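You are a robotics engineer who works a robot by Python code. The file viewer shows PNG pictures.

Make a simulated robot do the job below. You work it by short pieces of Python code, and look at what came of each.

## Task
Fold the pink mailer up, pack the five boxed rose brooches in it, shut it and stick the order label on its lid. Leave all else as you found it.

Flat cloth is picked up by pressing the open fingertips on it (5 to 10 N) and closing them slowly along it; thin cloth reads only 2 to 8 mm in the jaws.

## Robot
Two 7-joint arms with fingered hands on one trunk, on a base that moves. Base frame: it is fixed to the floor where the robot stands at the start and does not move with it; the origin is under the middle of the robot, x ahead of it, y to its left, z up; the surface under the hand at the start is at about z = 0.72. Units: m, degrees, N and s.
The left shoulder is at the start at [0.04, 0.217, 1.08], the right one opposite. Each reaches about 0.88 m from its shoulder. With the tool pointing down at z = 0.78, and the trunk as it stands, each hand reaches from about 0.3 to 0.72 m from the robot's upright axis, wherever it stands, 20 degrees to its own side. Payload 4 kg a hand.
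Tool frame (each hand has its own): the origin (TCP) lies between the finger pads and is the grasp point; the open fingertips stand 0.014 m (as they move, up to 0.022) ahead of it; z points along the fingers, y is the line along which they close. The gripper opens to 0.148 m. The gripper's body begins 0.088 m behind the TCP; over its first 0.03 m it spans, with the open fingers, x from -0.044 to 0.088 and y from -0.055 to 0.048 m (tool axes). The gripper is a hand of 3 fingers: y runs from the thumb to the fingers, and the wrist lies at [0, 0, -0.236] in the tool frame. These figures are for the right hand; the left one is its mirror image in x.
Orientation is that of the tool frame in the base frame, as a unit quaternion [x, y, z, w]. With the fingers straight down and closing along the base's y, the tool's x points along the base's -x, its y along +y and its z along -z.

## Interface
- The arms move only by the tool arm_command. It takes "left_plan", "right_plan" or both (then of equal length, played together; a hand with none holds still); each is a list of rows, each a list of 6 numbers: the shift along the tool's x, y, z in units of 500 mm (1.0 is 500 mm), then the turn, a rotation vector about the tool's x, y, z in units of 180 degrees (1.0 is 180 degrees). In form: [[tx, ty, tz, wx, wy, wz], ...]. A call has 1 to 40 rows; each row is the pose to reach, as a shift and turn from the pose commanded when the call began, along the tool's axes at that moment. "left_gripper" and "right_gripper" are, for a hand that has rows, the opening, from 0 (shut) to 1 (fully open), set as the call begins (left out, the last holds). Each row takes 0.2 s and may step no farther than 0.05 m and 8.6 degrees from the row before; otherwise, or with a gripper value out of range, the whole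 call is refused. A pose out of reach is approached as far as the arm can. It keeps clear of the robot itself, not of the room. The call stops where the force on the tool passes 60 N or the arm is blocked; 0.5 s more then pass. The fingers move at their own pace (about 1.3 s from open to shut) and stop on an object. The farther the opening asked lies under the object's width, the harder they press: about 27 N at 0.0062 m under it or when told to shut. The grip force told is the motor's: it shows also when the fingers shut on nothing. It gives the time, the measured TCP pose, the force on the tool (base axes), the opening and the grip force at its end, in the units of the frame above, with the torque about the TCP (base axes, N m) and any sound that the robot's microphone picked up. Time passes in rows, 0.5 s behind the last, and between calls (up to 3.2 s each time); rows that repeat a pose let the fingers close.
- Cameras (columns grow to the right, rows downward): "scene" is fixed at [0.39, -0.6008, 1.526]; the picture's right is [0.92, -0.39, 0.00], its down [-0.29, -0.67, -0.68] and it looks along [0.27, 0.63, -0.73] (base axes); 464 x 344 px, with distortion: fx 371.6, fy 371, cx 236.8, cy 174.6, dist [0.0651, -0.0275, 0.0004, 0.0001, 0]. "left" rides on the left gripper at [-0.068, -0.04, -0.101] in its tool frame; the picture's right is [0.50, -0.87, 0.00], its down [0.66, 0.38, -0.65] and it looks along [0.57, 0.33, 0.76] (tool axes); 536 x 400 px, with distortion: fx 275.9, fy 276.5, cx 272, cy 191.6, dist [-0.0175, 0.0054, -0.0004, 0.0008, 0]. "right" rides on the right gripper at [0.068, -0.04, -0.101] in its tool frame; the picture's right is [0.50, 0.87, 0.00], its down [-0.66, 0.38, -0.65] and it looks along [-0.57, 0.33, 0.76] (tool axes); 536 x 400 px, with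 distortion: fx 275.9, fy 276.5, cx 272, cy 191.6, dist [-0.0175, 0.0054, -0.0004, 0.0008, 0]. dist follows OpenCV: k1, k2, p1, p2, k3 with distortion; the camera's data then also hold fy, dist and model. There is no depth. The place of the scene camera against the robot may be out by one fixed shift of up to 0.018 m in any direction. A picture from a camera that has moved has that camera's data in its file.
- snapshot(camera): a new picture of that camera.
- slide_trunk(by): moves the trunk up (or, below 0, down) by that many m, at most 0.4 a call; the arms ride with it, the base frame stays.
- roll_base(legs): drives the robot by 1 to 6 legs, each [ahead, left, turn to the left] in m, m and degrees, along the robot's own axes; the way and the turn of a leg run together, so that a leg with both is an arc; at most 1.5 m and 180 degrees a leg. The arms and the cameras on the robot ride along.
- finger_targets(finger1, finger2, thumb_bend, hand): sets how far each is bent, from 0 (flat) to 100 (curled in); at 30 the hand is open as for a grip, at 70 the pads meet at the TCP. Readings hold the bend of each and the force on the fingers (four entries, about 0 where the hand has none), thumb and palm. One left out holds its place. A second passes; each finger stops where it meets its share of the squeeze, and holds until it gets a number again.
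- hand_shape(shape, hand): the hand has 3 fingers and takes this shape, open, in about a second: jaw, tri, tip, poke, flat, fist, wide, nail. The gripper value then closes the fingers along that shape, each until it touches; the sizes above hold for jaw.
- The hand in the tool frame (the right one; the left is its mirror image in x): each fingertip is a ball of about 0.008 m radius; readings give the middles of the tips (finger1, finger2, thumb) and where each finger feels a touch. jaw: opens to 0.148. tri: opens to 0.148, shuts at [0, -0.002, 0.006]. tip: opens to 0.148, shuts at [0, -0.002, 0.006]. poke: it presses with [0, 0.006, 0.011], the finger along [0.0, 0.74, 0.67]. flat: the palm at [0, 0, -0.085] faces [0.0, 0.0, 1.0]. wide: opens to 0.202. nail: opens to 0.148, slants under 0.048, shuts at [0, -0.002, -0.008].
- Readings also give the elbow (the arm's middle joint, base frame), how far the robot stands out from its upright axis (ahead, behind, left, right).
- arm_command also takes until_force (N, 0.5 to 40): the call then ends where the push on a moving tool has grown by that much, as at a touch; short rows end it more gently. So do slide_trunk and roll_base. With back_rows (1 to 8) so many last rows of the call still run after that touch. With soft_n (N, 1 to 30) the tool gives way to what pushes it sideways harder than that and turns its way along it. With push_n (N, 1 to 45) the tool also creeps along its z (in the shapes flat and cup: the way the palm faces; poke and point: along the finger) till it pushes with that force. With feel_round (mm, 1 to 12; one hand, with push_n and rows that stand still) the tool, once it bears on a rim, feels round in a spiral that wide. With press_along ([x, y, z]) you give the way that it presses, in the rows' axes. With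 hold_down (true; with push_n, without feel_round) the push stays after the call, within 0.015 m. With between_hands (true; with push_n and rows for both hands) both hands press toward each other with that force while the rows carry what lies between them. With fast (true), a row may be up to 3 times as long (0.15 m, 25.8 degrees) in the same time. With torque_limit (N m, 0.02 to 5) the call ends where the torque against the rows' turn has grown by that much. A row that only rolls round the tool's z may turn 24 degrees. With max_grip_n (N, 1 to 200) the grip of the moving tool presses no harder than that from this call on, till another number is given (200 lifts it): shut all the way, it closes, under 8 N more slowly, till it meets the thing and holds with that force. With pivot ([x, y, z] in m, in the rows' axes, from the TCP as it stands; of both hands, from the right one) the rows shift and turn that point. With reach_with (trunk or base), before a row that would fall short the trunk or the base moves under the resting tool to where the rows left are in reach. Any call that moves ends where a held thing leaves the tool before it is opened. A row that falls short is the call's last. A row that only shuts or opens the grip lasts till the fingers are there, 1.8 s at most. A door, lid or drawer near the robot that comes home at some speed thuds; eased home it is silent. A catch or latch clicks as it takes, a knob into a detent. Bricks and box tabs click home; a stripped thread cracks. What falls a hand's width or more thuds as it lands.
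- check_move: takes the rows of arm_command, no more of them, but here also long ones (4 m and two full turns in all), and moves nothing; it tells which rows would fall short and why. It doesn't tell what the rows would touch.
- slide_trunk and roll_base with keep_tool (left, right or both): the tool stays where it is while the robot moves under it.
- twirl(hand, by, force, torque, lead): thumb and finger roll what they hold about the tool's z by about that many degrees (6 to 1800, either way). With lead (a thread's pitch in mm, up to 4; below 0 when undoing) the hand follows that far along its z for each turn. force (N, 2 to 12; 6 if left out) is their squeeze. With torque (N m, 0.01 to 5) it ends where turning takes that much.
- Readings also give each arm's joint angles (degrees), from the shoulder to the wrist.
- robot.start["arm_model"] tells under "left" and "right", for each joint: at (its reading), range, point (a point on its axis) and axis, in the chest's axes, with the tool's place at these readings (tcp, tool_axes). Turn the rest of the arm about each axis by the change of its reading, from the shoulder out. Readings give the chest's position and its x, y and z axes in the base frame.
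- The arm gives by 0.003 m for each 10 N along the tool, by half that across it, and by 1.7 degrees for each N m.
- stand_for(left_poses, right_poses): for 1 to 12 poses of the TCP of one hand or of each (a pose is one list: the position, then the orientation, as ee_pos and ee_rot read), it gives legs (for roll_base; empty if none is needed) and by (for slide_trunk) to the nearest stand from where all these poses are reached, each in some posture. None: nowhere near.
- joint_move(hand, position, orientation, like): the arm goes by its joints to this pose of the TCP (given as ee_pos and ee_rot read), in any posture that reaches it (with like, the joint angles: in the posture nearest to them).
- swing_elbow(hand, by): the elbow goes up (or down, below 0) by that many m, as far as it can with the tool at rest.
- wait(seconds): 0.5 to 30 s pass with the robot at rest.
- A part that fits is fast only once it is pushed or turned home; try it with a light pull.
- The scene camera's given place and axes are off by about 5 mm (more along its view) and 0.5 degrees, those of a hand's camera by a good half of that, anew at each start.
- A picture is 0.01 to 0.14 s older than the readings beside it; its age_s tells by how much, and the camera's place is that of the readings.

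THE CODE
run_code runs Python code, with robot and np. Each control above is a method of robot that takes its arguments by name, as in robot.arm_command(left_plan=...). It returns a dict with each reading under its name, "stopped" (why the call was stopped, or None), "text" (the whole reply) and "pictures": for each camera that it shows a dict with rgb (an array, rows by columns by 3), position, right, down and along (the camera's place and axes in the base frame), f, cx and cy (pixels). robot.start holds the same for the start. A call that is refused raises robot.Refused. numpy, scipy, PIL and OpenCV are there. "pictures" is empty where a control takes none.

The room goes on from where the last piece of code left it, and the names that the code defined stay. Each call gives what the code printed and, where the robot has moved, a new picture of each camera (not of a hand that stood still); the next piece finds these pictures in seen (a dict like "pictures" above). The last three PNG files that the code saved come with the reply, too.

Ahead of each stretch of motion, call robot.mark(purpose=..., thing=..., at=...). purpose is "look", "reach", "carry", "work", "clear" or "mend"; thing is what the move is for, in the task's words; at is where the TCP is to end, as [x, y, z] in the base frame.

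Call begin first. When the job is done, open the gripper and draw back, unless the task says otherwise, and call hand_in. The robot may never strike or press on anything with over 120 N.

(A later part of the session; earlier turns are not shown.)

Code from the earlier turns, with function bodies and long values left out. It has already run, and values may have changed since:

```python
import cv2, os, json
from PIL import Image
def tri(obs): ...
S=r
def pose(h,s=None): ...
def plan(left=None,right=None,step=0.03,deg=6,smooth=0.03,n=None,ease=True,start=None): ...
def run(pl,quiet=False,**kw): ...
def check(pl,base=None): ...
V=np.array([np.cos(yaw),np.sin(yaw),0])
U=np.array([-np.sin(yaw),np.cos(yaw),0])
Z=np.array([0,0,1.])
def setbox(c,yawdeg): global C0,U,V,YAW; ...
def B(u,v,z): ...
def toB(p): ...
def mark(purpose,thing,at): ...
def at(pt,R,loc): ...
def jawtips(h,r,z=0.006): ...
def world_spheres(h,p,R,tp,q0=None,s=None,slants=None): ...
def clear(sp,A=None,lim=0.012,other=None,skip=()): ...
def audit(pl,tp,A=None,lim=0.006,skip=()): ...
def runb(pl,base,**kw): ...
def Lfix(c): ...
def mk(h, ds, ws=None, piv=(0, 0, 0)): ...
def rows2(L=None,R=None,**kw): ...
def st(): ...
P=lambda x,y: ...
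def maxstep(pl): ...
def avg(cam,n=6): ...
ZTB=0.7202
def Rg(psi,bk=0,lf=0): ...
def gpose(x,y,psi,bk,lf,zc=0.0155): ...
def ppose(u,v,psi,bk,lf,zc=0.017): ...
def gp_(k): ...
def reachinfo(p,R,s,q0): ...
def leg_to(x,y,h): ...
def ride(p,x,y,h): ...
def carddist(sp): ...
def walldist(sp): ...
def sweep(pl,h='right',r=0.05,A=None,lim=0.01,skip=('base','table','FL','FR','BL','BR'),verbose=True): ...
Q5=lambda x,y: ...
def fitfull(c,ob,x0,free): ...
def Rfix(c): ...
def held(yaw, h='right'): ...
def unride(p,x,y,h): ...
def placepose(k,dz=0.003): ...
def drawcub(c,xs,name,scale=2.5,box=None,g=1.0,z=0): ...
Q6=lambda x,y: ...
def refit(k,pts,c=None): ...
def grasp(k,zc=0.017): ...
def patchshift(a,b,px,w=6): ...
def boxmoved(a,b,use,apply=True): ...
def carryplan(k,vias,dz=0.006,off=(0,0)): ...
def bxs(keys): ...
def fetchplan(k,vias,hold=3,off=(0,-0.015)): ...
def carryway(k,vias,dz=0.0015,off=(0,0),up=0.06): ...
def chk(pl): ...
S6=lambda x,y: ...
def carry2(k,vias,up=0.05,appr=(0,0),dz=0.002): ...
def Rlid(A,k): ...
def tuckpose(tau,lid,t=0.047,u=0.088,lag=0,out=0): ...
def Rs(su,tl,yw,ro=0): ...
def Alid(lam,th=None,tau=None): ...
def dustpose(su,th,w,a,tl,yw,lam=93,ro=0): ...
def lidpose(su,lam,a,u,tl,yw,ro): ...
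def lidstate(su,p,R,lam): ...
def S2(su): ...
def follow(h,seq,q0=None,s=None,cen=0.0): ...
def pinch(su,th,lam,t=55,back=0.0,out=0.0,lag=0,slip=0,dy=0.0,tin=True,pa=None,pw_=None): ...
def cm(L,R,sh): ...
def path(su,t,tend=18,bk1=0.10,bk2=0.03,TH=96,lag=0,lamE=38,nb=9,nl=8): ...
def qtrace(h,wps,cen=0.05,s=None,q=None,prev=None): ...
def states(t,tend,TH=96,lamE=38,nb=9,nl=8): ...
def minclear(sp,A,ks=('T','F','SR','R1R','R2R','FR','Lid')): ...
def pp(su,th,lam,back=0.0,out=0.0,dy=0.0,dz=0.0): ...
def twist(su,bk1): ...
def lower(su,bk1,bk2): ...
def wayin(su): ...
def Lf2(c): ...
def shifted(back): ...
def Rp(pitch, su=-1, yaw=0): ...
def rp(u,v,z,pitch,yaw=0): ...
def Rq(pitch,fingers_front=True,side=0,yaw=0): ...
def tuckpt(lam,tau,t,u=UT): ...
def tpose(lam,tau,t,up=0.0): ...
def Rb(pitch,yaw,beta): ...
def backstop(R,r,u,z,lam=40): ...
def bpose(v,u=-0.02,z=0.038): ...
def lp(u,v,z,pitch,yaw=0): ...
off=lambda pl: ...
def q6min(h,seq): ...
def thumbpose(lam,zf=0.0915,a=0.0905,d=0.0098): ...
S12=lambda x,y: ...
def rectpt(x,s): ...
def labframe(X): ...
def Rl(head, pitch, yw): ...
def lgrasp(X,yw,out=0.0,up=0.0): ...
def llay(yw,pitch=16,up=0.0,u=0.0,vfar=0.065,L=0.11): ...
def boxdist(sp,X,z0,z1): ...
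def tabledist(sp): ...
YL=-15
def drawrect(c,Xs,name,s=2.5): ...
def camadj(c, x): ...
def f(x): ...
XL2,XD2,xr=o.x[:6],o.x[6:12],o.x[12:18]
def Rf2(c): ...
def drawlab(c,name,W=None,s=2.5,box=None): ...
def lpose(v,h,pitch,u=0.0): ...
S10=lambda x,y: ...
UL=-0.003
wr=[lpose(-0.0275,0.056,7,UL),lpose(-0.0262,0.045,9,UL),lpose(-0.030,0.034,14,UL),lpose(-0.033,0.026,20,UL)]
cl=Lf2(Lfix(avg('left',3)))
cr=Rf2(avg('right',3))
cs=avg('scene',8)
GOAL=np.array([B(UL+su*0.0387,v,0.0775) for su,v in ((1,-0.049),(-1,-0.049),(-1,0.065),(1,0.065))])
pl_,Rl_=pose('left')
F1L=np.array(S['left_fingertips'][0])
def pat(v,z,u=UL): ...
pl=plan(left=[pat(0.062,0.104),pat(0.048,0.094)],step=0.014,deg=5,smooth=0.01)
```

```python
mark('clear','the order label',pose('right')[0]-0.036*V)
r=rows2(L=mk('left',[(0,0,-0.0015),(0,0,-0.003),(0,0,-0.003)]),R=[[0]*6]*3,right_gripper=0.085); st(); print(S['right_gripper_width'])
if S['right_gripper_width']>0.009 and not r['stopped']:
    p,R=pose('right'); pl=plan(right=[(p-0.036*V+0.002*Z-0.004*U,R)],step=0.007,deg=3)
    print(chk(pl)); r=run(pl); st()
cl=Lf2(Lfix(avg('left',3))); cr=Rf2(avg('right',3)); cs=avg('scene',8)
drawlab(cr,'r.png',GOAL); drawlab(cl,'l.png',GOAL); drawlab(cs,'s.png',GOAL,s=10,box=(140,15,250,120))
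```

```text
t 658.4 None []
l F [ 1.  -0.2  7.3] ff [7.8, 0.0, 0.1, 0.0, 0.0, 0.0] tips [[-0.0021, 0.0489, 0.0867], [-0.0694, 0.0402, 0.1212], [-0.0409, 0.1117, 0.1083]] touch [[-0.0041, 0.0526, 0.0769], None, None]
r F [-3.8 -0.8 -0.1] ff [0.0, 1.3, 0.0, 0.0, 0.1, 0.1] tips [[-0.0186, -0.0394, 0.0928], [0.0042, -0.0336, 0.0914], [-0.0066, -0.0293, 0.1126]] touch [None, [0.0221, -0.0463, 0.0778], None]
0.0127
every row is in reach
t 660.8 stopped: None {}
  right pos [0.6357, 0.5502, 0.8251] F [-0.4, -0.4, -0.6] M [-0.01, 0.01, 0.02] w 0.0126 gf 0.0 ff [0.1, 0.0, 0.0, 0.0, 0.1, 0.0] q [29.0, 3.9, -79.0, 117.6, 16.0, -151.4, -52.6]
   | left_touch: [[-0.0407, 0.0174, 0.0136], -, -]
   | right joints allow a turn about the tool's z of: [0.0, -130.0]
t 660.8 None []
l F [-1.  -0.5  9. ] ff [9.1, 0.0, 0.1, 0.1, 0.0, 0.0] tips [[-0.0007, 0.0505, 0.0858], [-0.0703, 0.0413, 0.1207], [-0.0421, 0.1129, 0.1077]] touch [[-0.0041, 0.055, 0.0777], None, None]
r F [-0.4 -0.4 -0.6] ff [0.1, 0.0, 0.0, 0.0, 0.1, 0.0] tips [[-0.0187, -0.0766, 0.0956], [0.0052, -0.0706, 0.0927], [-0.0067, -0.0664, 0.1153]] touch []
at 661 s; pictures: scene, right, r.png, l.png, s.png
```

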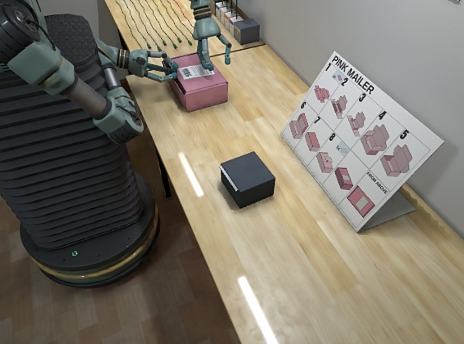

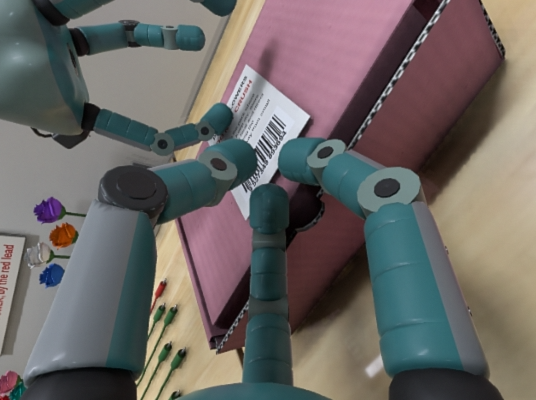

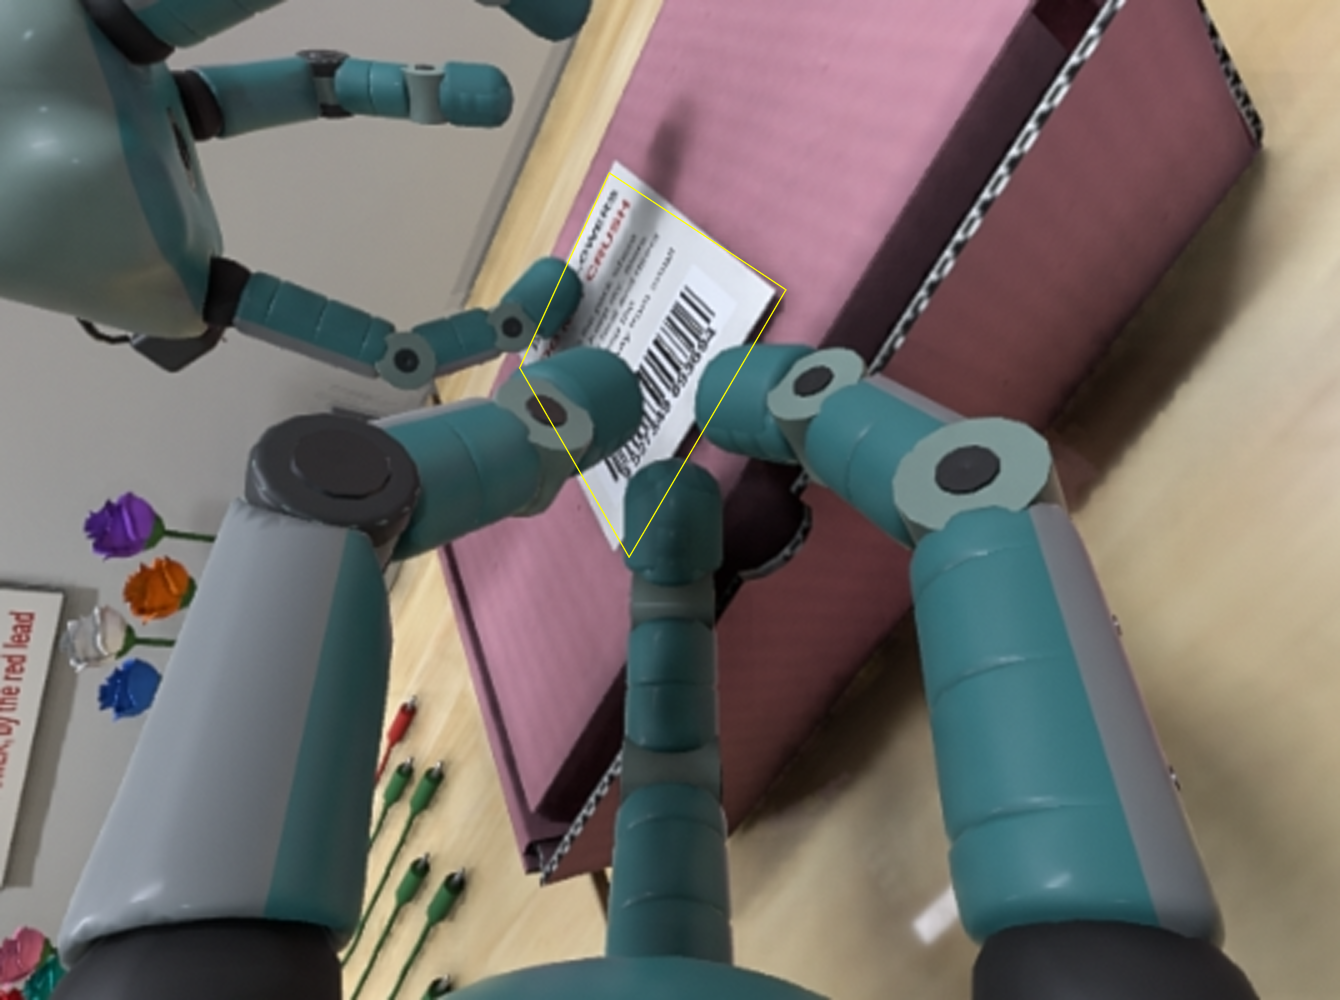

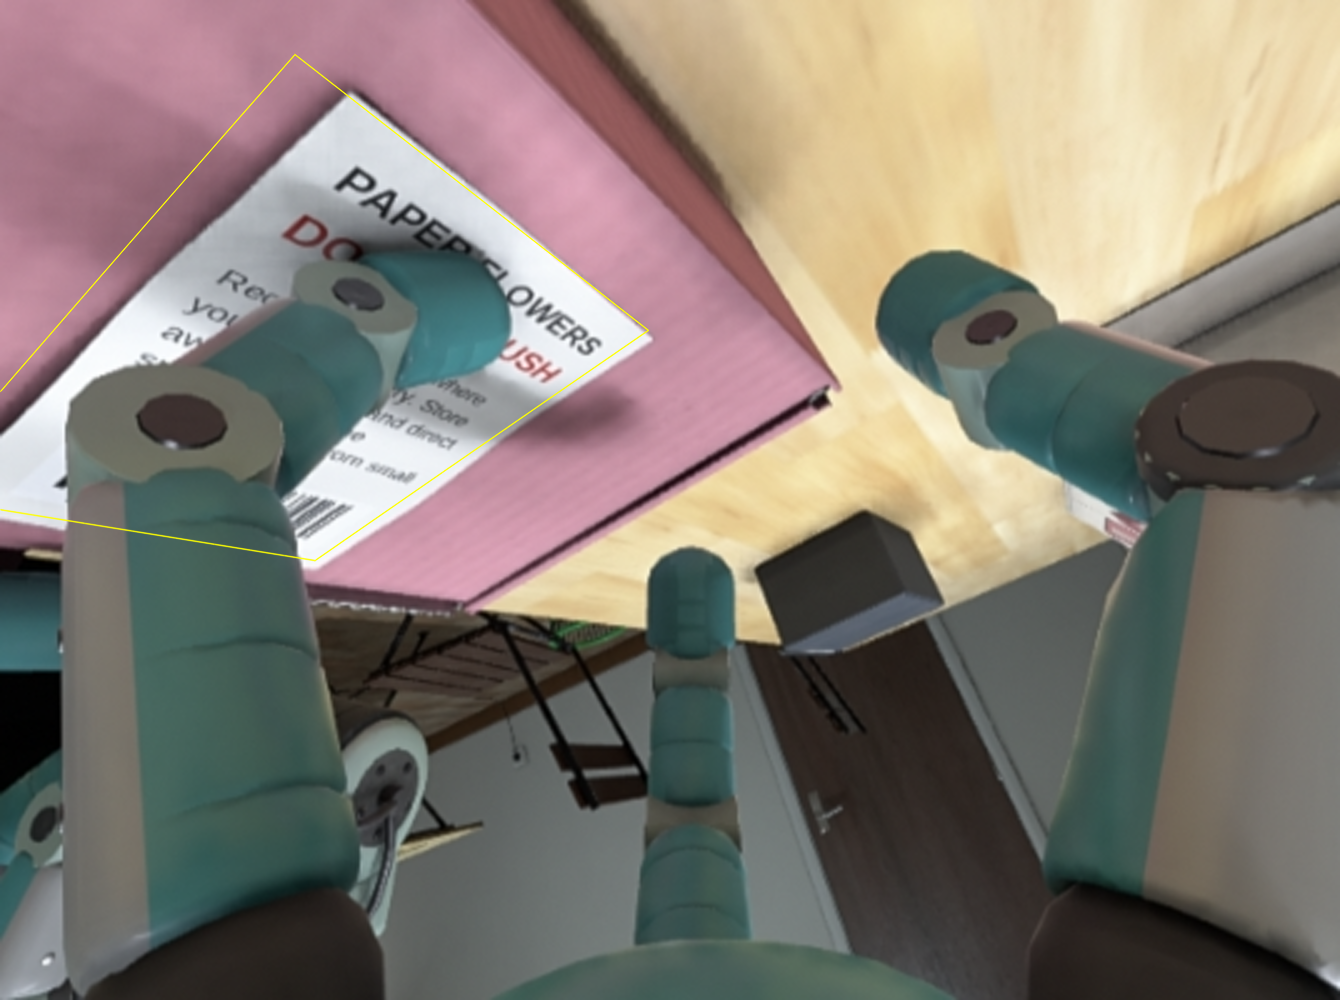

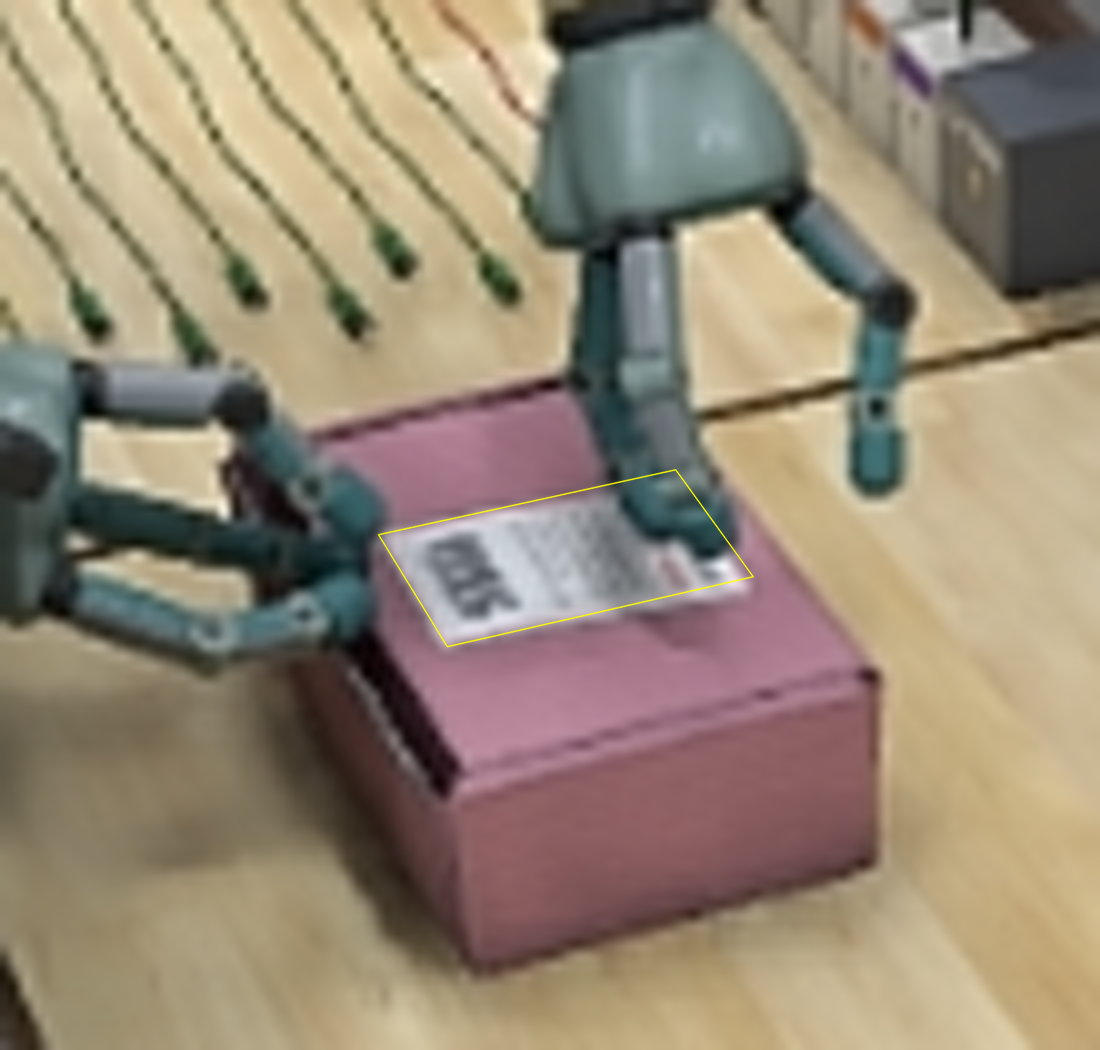

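```python
for nm,ob in (('near right',[(cr,P(776,292)),(cs,S10(441,642)),(cl,P(312,571))]),('far right',[(cr,P(615,161)),(cl,P(651,339)),(cs,S10(750,590))]),('near left',[(cr,P(613,549)),(cs,S10(382,535))]),('lid RR',[(cl,P(826,385)),(cs,S10(866,666))]),('lid FR',[(cl,P(462,603)),(cs,S10(466,770))])):
    o=tri(ob); print(nm,toB(o[0]).round(4),np.round(o[1],4))
Image.fromarray(cv2.resize(cr['rgb'][50:240,190:340],None,fx=6,fy=6,interpolation=cv2.INTER_CUBIC)).save('r.png')
Image.fromarray(cv2.resize(cl['rgb'][20:260,0:300],None,fx=4,fy=4,interpolation=cv2.INTER_CUBIC)).save('l.png')
```

```text
near right [-0.0411 -0.0504  0.08  ] [0.0009 0.0008 0.0005]
far right [-0.0462  0.0628  0.0765] [0.0015 0.0004 0.0015]
near left [ 0.0349 -0.0473  0.0796] [0.0021 0.0021]
lid RR [-0.106   0.083   0.0751] [0.0013 0.0013]
lid FR [-0.1102 -0.0659  0.0751] [0.0004 0.0004]
at 661 s; pictures: r.png, l.png
```

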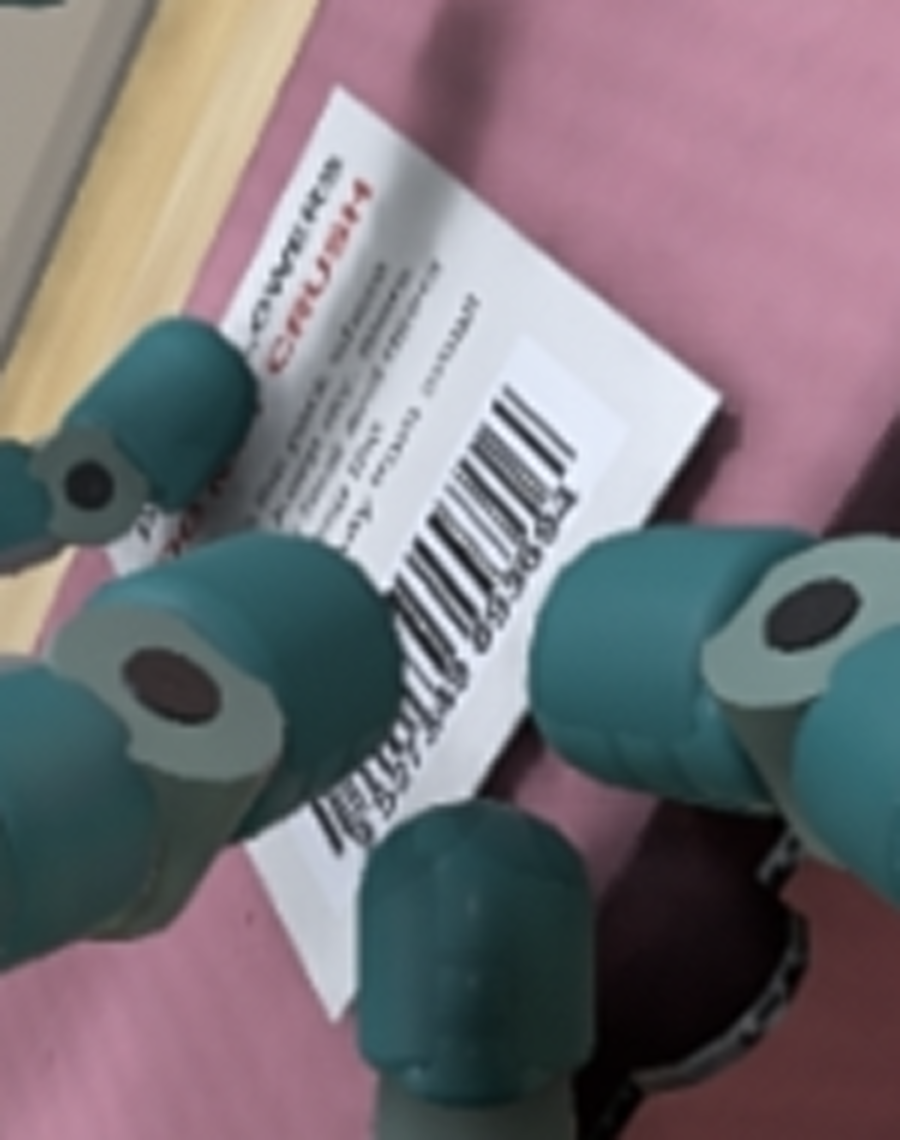

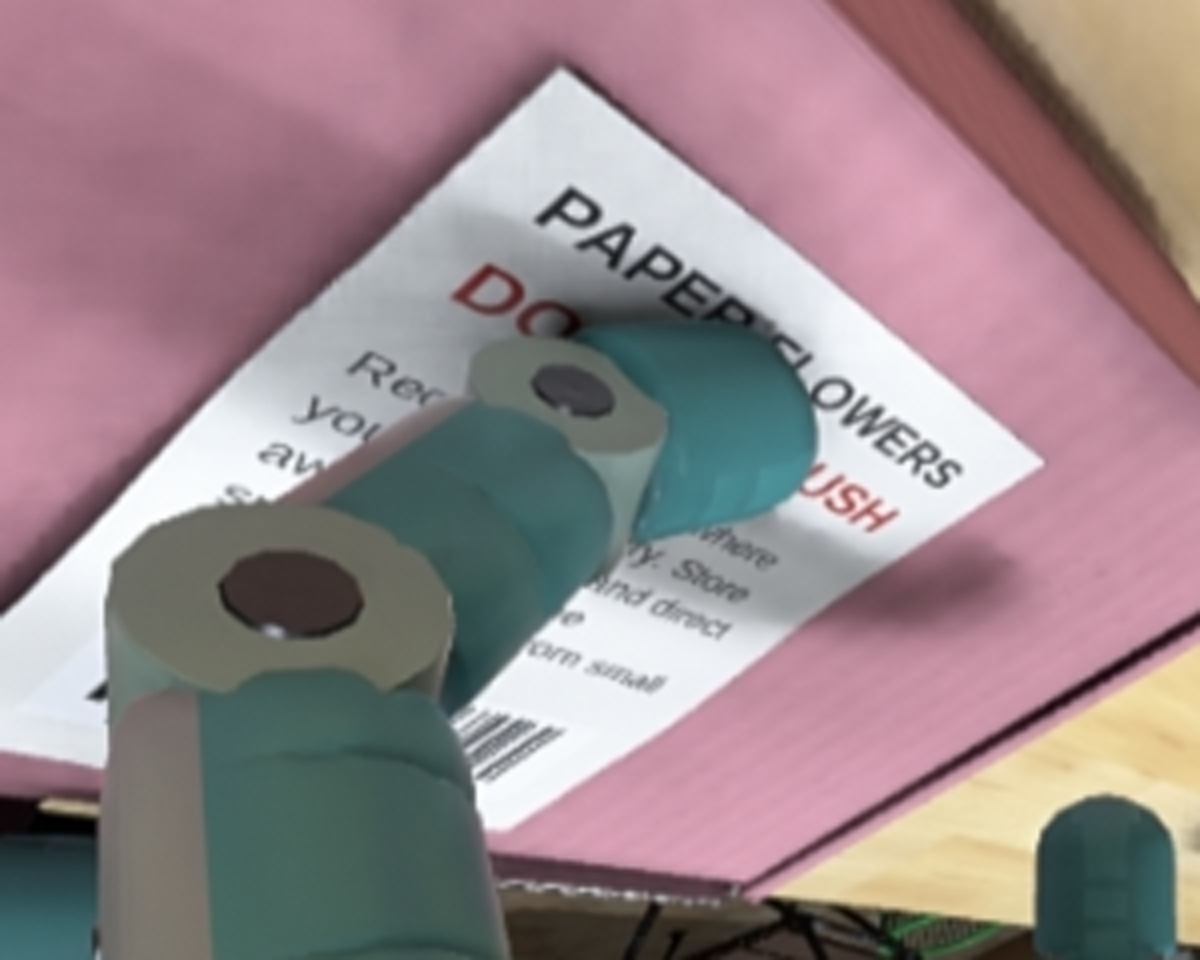

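```python
baseL=pat(0.0478,0.0808,-0.0056); UP=-0.002
sq=[pat(v,z,UP) for v,z in ((0.0475,0.086),(0.045,0.094),(0.034,0.099),(0.018,0.099),(0.007,0.095),(0.003,0.090),(0.003,0.086),(0.003,0.083),(0.003,0.081),(0.003,0.0795),(0.003,0.0795),(0.003,0.0795))]
p,R=pose('right')
wr=[(p+0.018*Z-0.035*U,R),(np.array([0.635,0.40,0.86]),Rl(YAW+12,10,YL)),(np.array([0.625,0.30,0.86]),Rl(YAW+22,5,YL))]
a=plan(right=wr,n=len(sq),smooth=0.03)['right']; pl={'left':sq,'right':a}; print(maxstep(pl)); check(pl)
sweep({'right':a},'right',0.0143,lim=0.008)
```

```text
{'left': (np.float64(0.016), np.float64(0.36)), 'right': (np.float64(0.0284), np.float64(3.84))}
every row is in reach
left fingertips at the last pose, as now bent (base frame): [[0.715, 0.561, 0.797], [0.709, 0.492, 0.833], [0.779, 0.523, 0.82]]
right fingertips at the last pose, as now bent (base frame): [[0.632, 0.287, 0.85], [0.629, 0.312, 0.849], [0.632, 0.3, 0.872]]
Traceback (most recent call last):
  File "code440", line 6, in <module>
    sweep({'right':a},'right',0.0143,lim=0.008)
    ~~~~~^^^^^^^^^^^^^^^^^^^^^^^^^^^^^^^^^^^^^^
  File "code335", line 16, in sweep
    d,n=f(sp)
        ~^^^^
  File "code121", line 4, in dispdist
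    d=np.minimum(boxdist(sp[1],sp[2],(0.63,-0.03,0.7),(0.77,0.105,0.805)),boxdist(sp[1],sp[2],(0.56,-0.01,0.785),(0.70,0.09,0.81))); i=d.argmin(); return d[i],sp[0][i]
                 ~~~~~~~^^^^^^^^^^^^^^^^^^^^^^^^^^^^^^^^^^^^^^^^^^^^^^^^^
  File "code424", line 2, in boxdist
    n,e1,e2=labframe(X); d=sp[1]-np.array([X[0],X[1],(z0+z1)/2]); q=np.abs(np.c_[d@e1,d@e2,d[:,2]])-[X[4]/2,X[5]/2,(z1-z0)/2]
                                                     ~~~~~~~^~
TypeError: unsupported operand type(s) for /: 'tuple' and 'int'
at 661 s; pictures: scene
```

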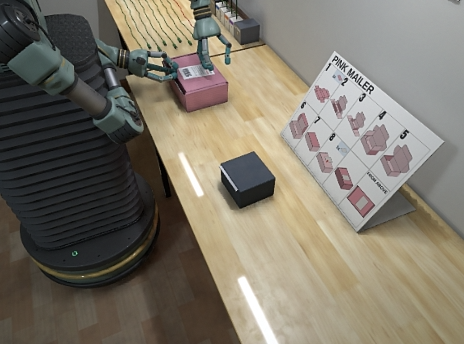

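```python
q=np.array(S['right_joint angles']); bad=False
for i,(p_,R_) in enumerate(a):
    sp=world_spheres('right',p_,R_,jawtips('right',0.0143),q); q=sp[3]
    t=clear(sp,None,0.006,other=world_spheres('left',*sq[i],np.array(S['left_fingertips'])),skip=('table',))
    print(i,q.round(0),boxdist(sp,XD2,ZTB,0.796),tabledist(sp),t)
    bad|=min(boxdist(sp,XD2,ZTB,0.796)[0],tabledist(sp)[0])<0.015
if not bad:
    mark('work','the order label',sq[-1][0])
    r=runb(pl,{'left':baseL}); st(); baseL=sq[-1]
    cl=Lf2(Lfix(avg('left',3))); cr=Rf2(avg('right',3)); cs=avg('scene',8)
    drawlab(cl,'l.png',GOAL); drawlab(cs,'s.png',GOAL,s=10,box=(140,15,250,120))
```

```text
0 [  29.    5.  -78.  119.   17. -152.  -54.] (0.2496, 'elbow') (0.0336, 'elbow') 
1 [  29.    7.  -77.  122.   18. -152.  -54.] (0.238, 'elbow') (0.0338, 'elbow') 
2 [  30.   11.  -78.  126.   18. -151.  -55.] (0.2198, 'elbow') (0.0351, 'elbow') 
3 [  32.   17.  -80.  130.   17. -149.  -54.] (0.1927, 'elbow') (0.0407, 'elbow') 
4 [  35.   24.  -85.  135.   15. -144.  -52.] (0.1644, 'elbow') (0.0549, 'elbow') 
5 [  39.   32.  -91.  138.   11. -138.  -50.] (0.147, 'elbow') (0.0793, 'elbow') 
6 [  43.   39.  -98.  140.    5. -131.  -47.] (0.1491, 'elbow') (0.1108, 'elbow') 
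7 [  47.   46. -104.  141.   -2. -123.  -45.] (0.1682, 'elbow') (0.1114, 'f2-prox') 
8 [  51.   52. -110.  141.   -9. -116.  -43.] (0.1943, 'elbow') (0.1108, 'f2-prox') 
9 [  54.   57. -115.  140.  -15. -109.  -41.] (0.1943, 'f1-prox') (0.1102, 'f2-prox') 
10 [  56.   61. -118.  139.  -21. -104.  -40.] (0.1782, 'f1-prox') (0.1097, 'f2-prox') 
11 [  58.   64. -121.  138.  -26.  -99.  -38.] (0.1641, 'f1-prox') (0.1093, 'f2-prox') 
t 664.7 stopped: None {}
  left pos [0.735, 0.5258, 0.8286] F [0.4, 0.3, 6.1] M [0.18, 0.1, 0.0] w 0.0737 gf 0.0 ff [5.7, 0.0, 0.0, 0.0, 0.1, 0.1] q [90.5, 19.3, -106.6, 85.9, 117.7, -55.4, -109.4]
  right pos [0.626, 0.2988, 0.8582] F [-0.4, 0.8, 0.0] M [0.0, 0.04, -0.01] w 0.0126 gf 0.0 ff [0.0, 0.0, 0.0, 0.1, 0.0, 0.0] q [44.5, 66.3, -104.5, 138.0, -29.6, -91.1, -45.4]
   | left_touch: [[-0.0415, 0.0188, 0.0156], -, -]
   | left joints allow a turn about the tool's z of: [70.0, -320.0]
   | right joints allow a turn about the tool's z of: [360.0, -150.0]
t 664.7 None []
l F [0.3 0.4 6.1] ff [5.7, 0.0, 0.0, 0.0, 0.1, 0.1] tips [[0.0009, 0.0051, 0.0827], [-0.0671, -0.0038, 0.1175], [-0.0389, 0.0677, 0.1046]] touch [[-0.0011, 0.0086, 0.0722], None, None]
r F [ 0.8 -0.4  0. ] ff [0.0, 0.0, 0.0, 0.1, 0.0, 0.0] tips [[-0.2682, -0.0849, 0.1288], [-0.2436, -0.0879, 0.1277], [-0.2553, -0.085, 0.1506]] touch []
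at 665 s; pictures: scene, right, left, l.png, s.png
```

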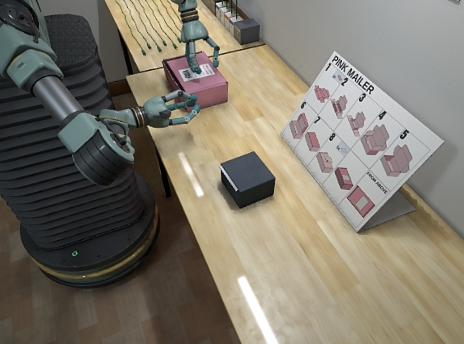

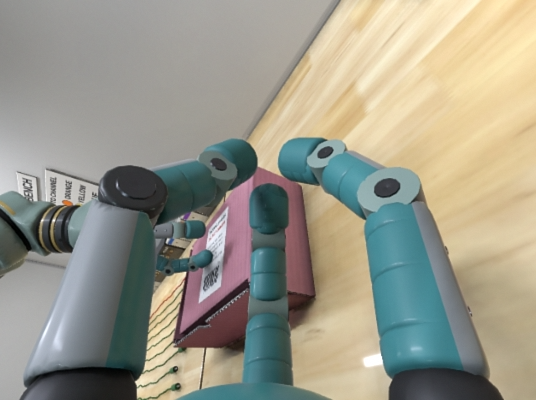

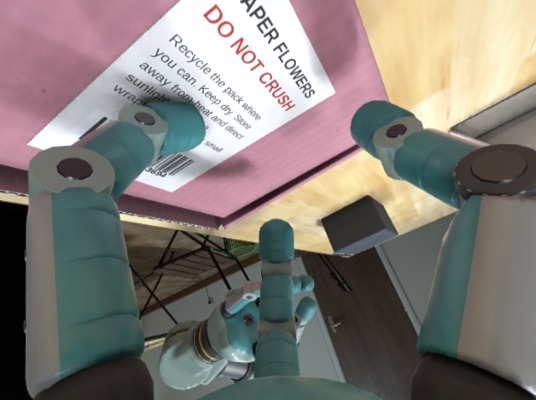

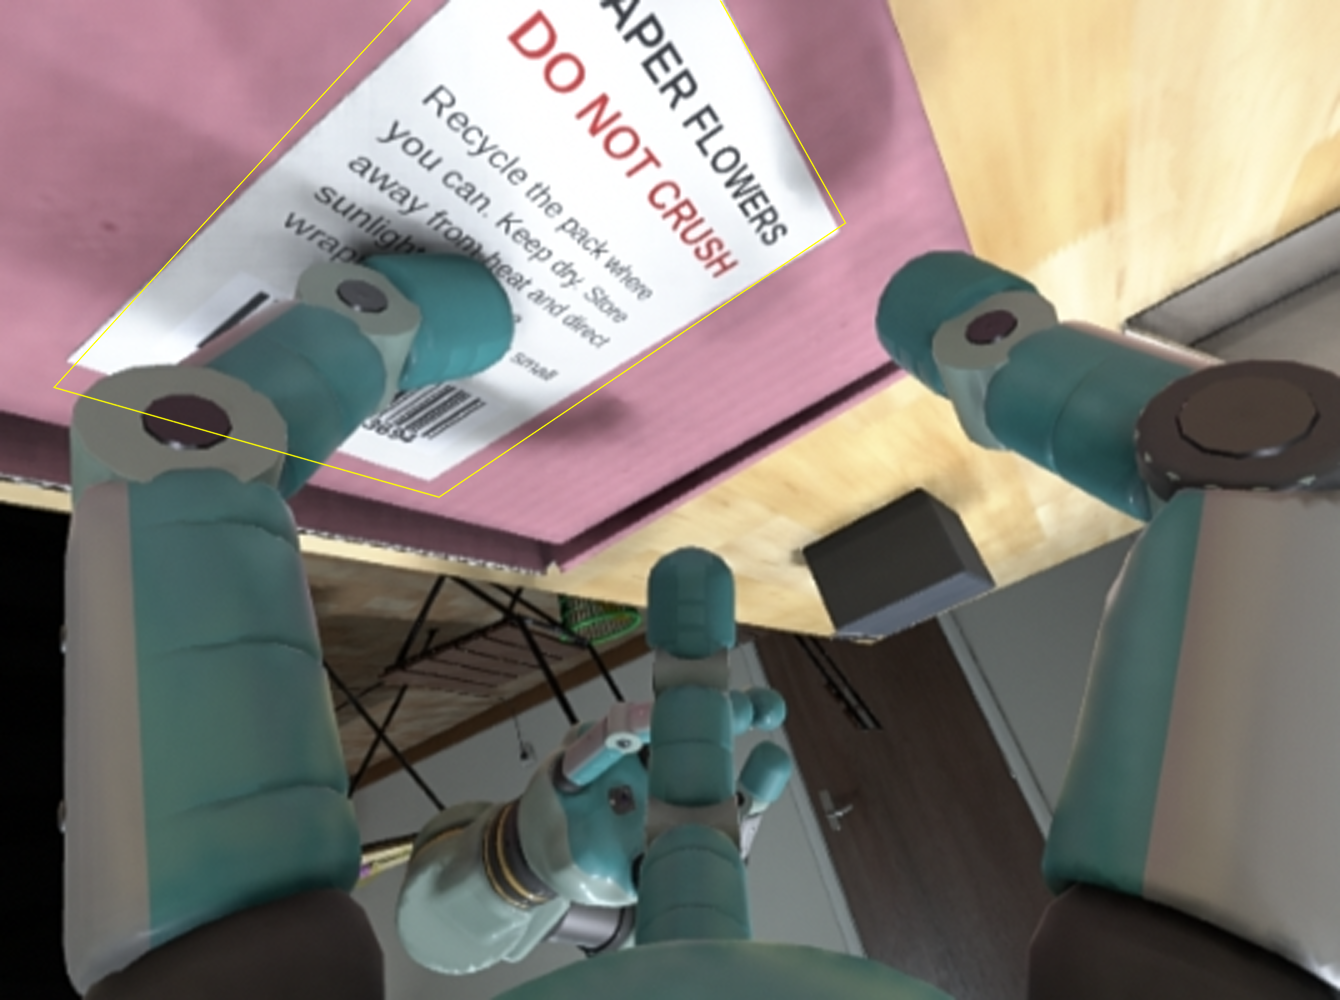

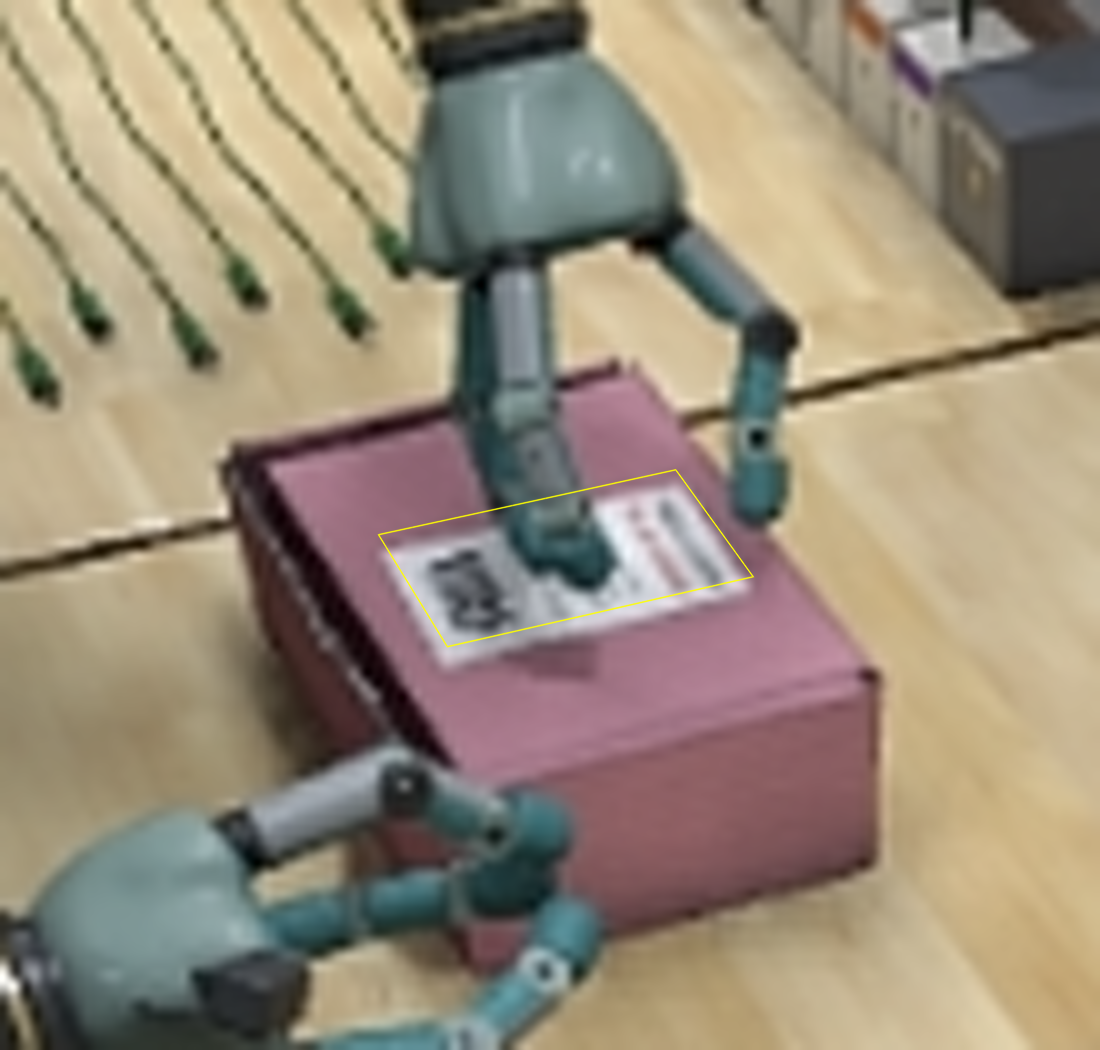

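```python
sq=[pat(v,z,UP) for v,z in ((0.003,0.085),(0.000,0.093),(-0.011,0.097),(-0.024,0.096),(-0.033,0.092),(-0.036,0.087),(-0.036,0.083),(-0.036,0.080),(-0.036,0.078),(-0.036,0.0762),(-0.036,0.0762),(-0.036,0.0762))]
mark('work','the order label',sq[-1][0])
r=runb({'left':sq},{'left':baseL}); st(); baseL=sq[-1]
cl=Lf2(Lfix(avg('left',3))); cs=avg('scene',8)
drawlab(cl,'l.png',GOAL); drawlab(cs,'s.png',GOAL,s=10,box=(140,15,250,120))
```

```text
t 667.8 stopped: None {}
  left pos [0.6948, 0.5248, 0.8254] F [-0.6, 2.3, 9.0] M [0.34, 0.16, 0.04] w 0.0734 gf 0.2 ff [9.1, 0.1, 0.0, 0.1, 0.1, 0.0] q [92.8, 21.1, -110.2, 96.2, 110.6, -50.7, -100.5]
   | left_mean force: [-1.41, 1.93, 7.97]
   | left_touch: [[-0.0392, 0.0182, 0.0134], -, -]
   | right_mean force: [0.11, 0.0, 0.14]
   | left joints allow a turn about the tool's z of: [80.0, -320.0]
t 667.8 None []
l F [ 2.3 -0.5  9. ] ff [9.1, 0.1, 0.0, 0.1, 0.1, 0.0] tips [[-0.0004, -0.0359, 0.0808], [-0.0674, -0.0438, 0.1142], [-0.0388, 0.0276, 0.1012]] touch [[-0.0022, -0.0316, 0.0722], None, None]
r F [-0.   0.8 -0.3] ff [0.0, 0.0, 0.0, 0.0, 0.1, 0.0] tips [[-0.2687, -0.0857, 0.1296], [-0.2441, -0.0886, 0.1285], [-0.2558, -0.0857, 0.1514]] touch []
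at 668 s; pictures: scene, left, l.png, s.png
```

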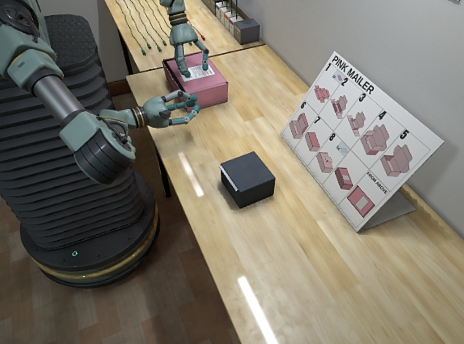

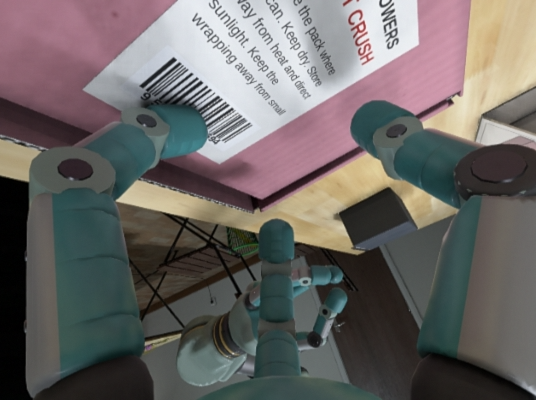

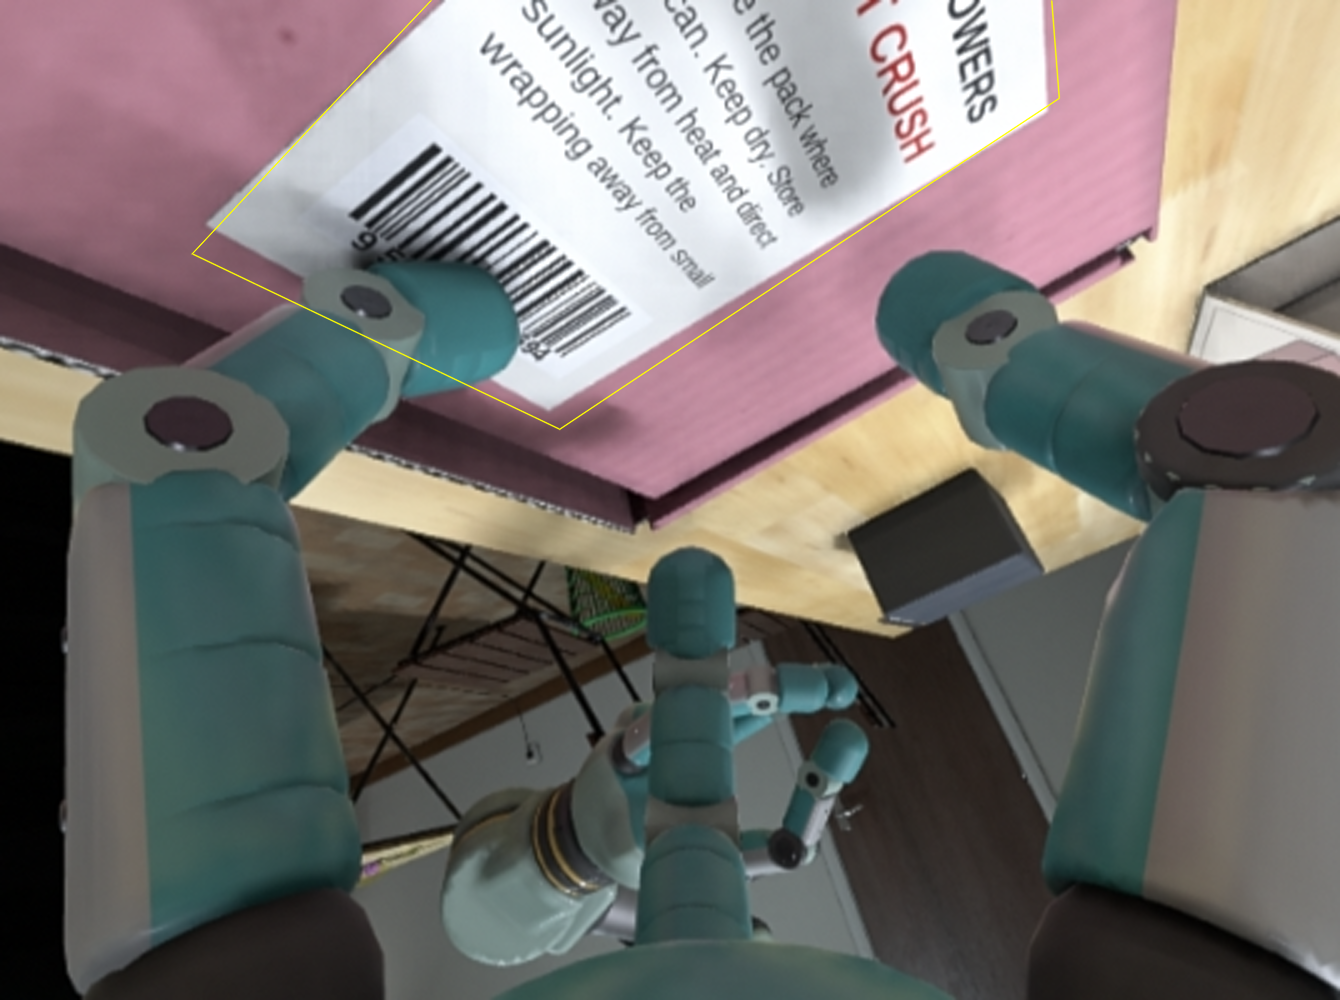

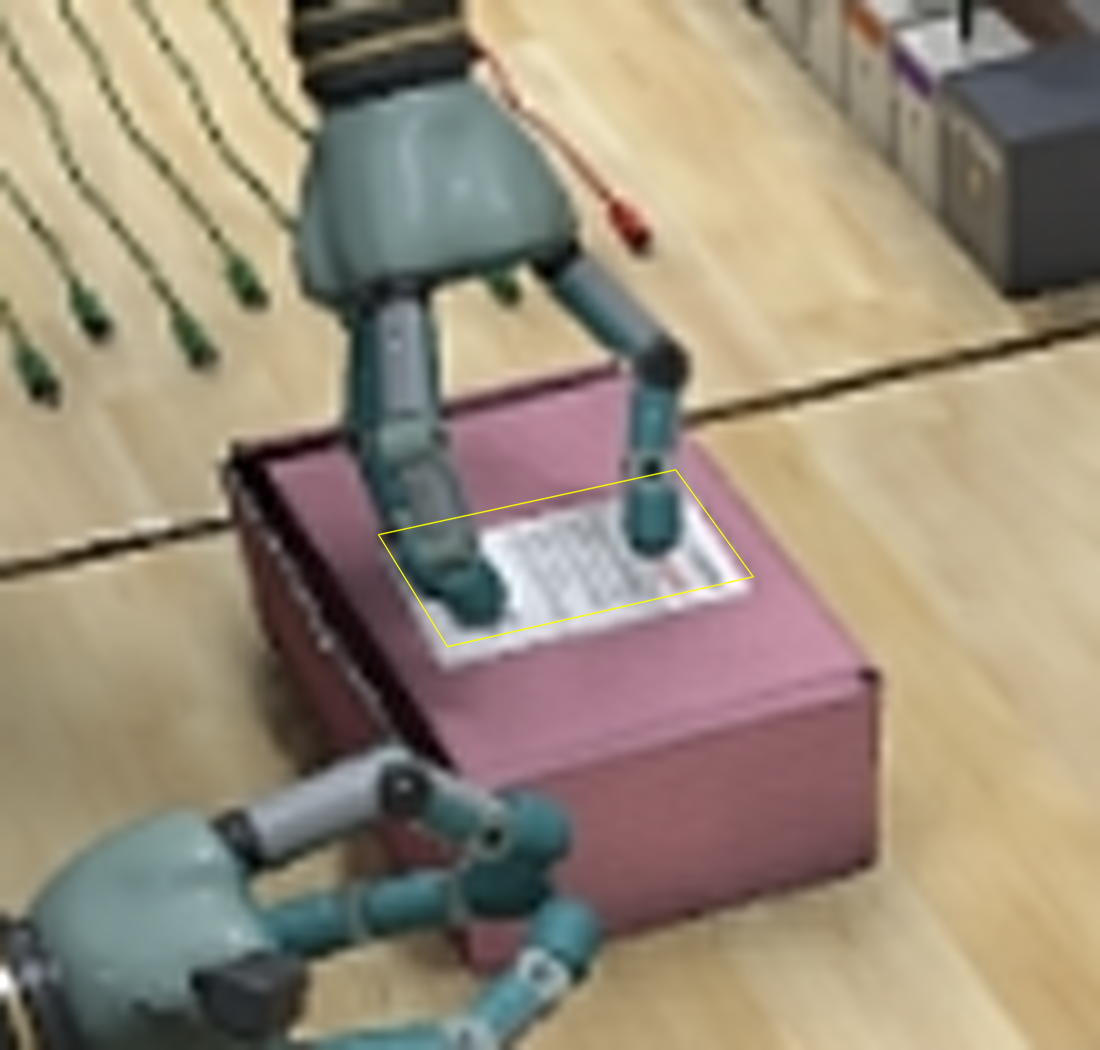

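```python
sq=[pat(v,z,u) for v,z,u in ((-0.036,0.082,UP),(-0.036,0.092,UP),(-0.037,0.104,0.002),(-0.039,0.116,0.010),(-0.040,0.122,0.016))]
mark('clear','the order label',[0.66,0.72,0.95])
r=runb({'left':sq},{'left':baseL}); st()
cl=Lf2(Lfix(avg('left',6))); cr=Rf2(avg('right',6)); cs=avg('scene',8)
Image.fromarray(cv2.resize(cl['rgb'],None,fx=2.5,fy=2.5,interpolation=cv2.INTER_CUBIC)).save('l.png')
Image.fromarray(cv2.resize(cr['rgb'][150:370,150:340],None,fx=5,fy=5,interpolation=cv2.INTER_CUBIC)).save('r.png')
Image.fromarray(cv2.resize(cs['rgb'][15:120,140:250],None,fx=10,fy=10,interpolation=cv2.INTER_CUBIC)).save('s.png')
```

```text
t 670.1 stopped: None {}
  left pos [0.6926, 0.5445, 0.8695] F [1.0, -0.4, -0.4] M [-0.03, 0.02, -0.03] w 0.0745 gf 0.2 ff [0.1, 0.0, 0.0, 0.0, 0.1, 0.0] q [97.1, 25.2, -108.3, 100.4, 114.8, -54.1, -100.2]
   | left joints allow a turn about the tool's z of: [80.0, -320.0]
t 670.1 None []
l F [-0.4  1.  -0.4] ff [0.1, 0.0, 0.0, 0.0, 0.1, 0.0] tips [[0.0204, -0.0374, 0.1217], [-0.0476, -0.0457, 0.1584], [-0.0191, 0.0258, 0.1456]] touch []
r F [ 0.4  0.3 -0.2] ff [0.0, 0.0, 0.0, 0.0, 0.0, 0.0] tips [[-0.2687, -0.0854, 0.1295], [-0.2441, -0.0883, 0.1284], [-0.2559, -0.0854, 0.1513]] touch []
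at 670 s; pictures: scene, left, l.png, r.png, s.png
```

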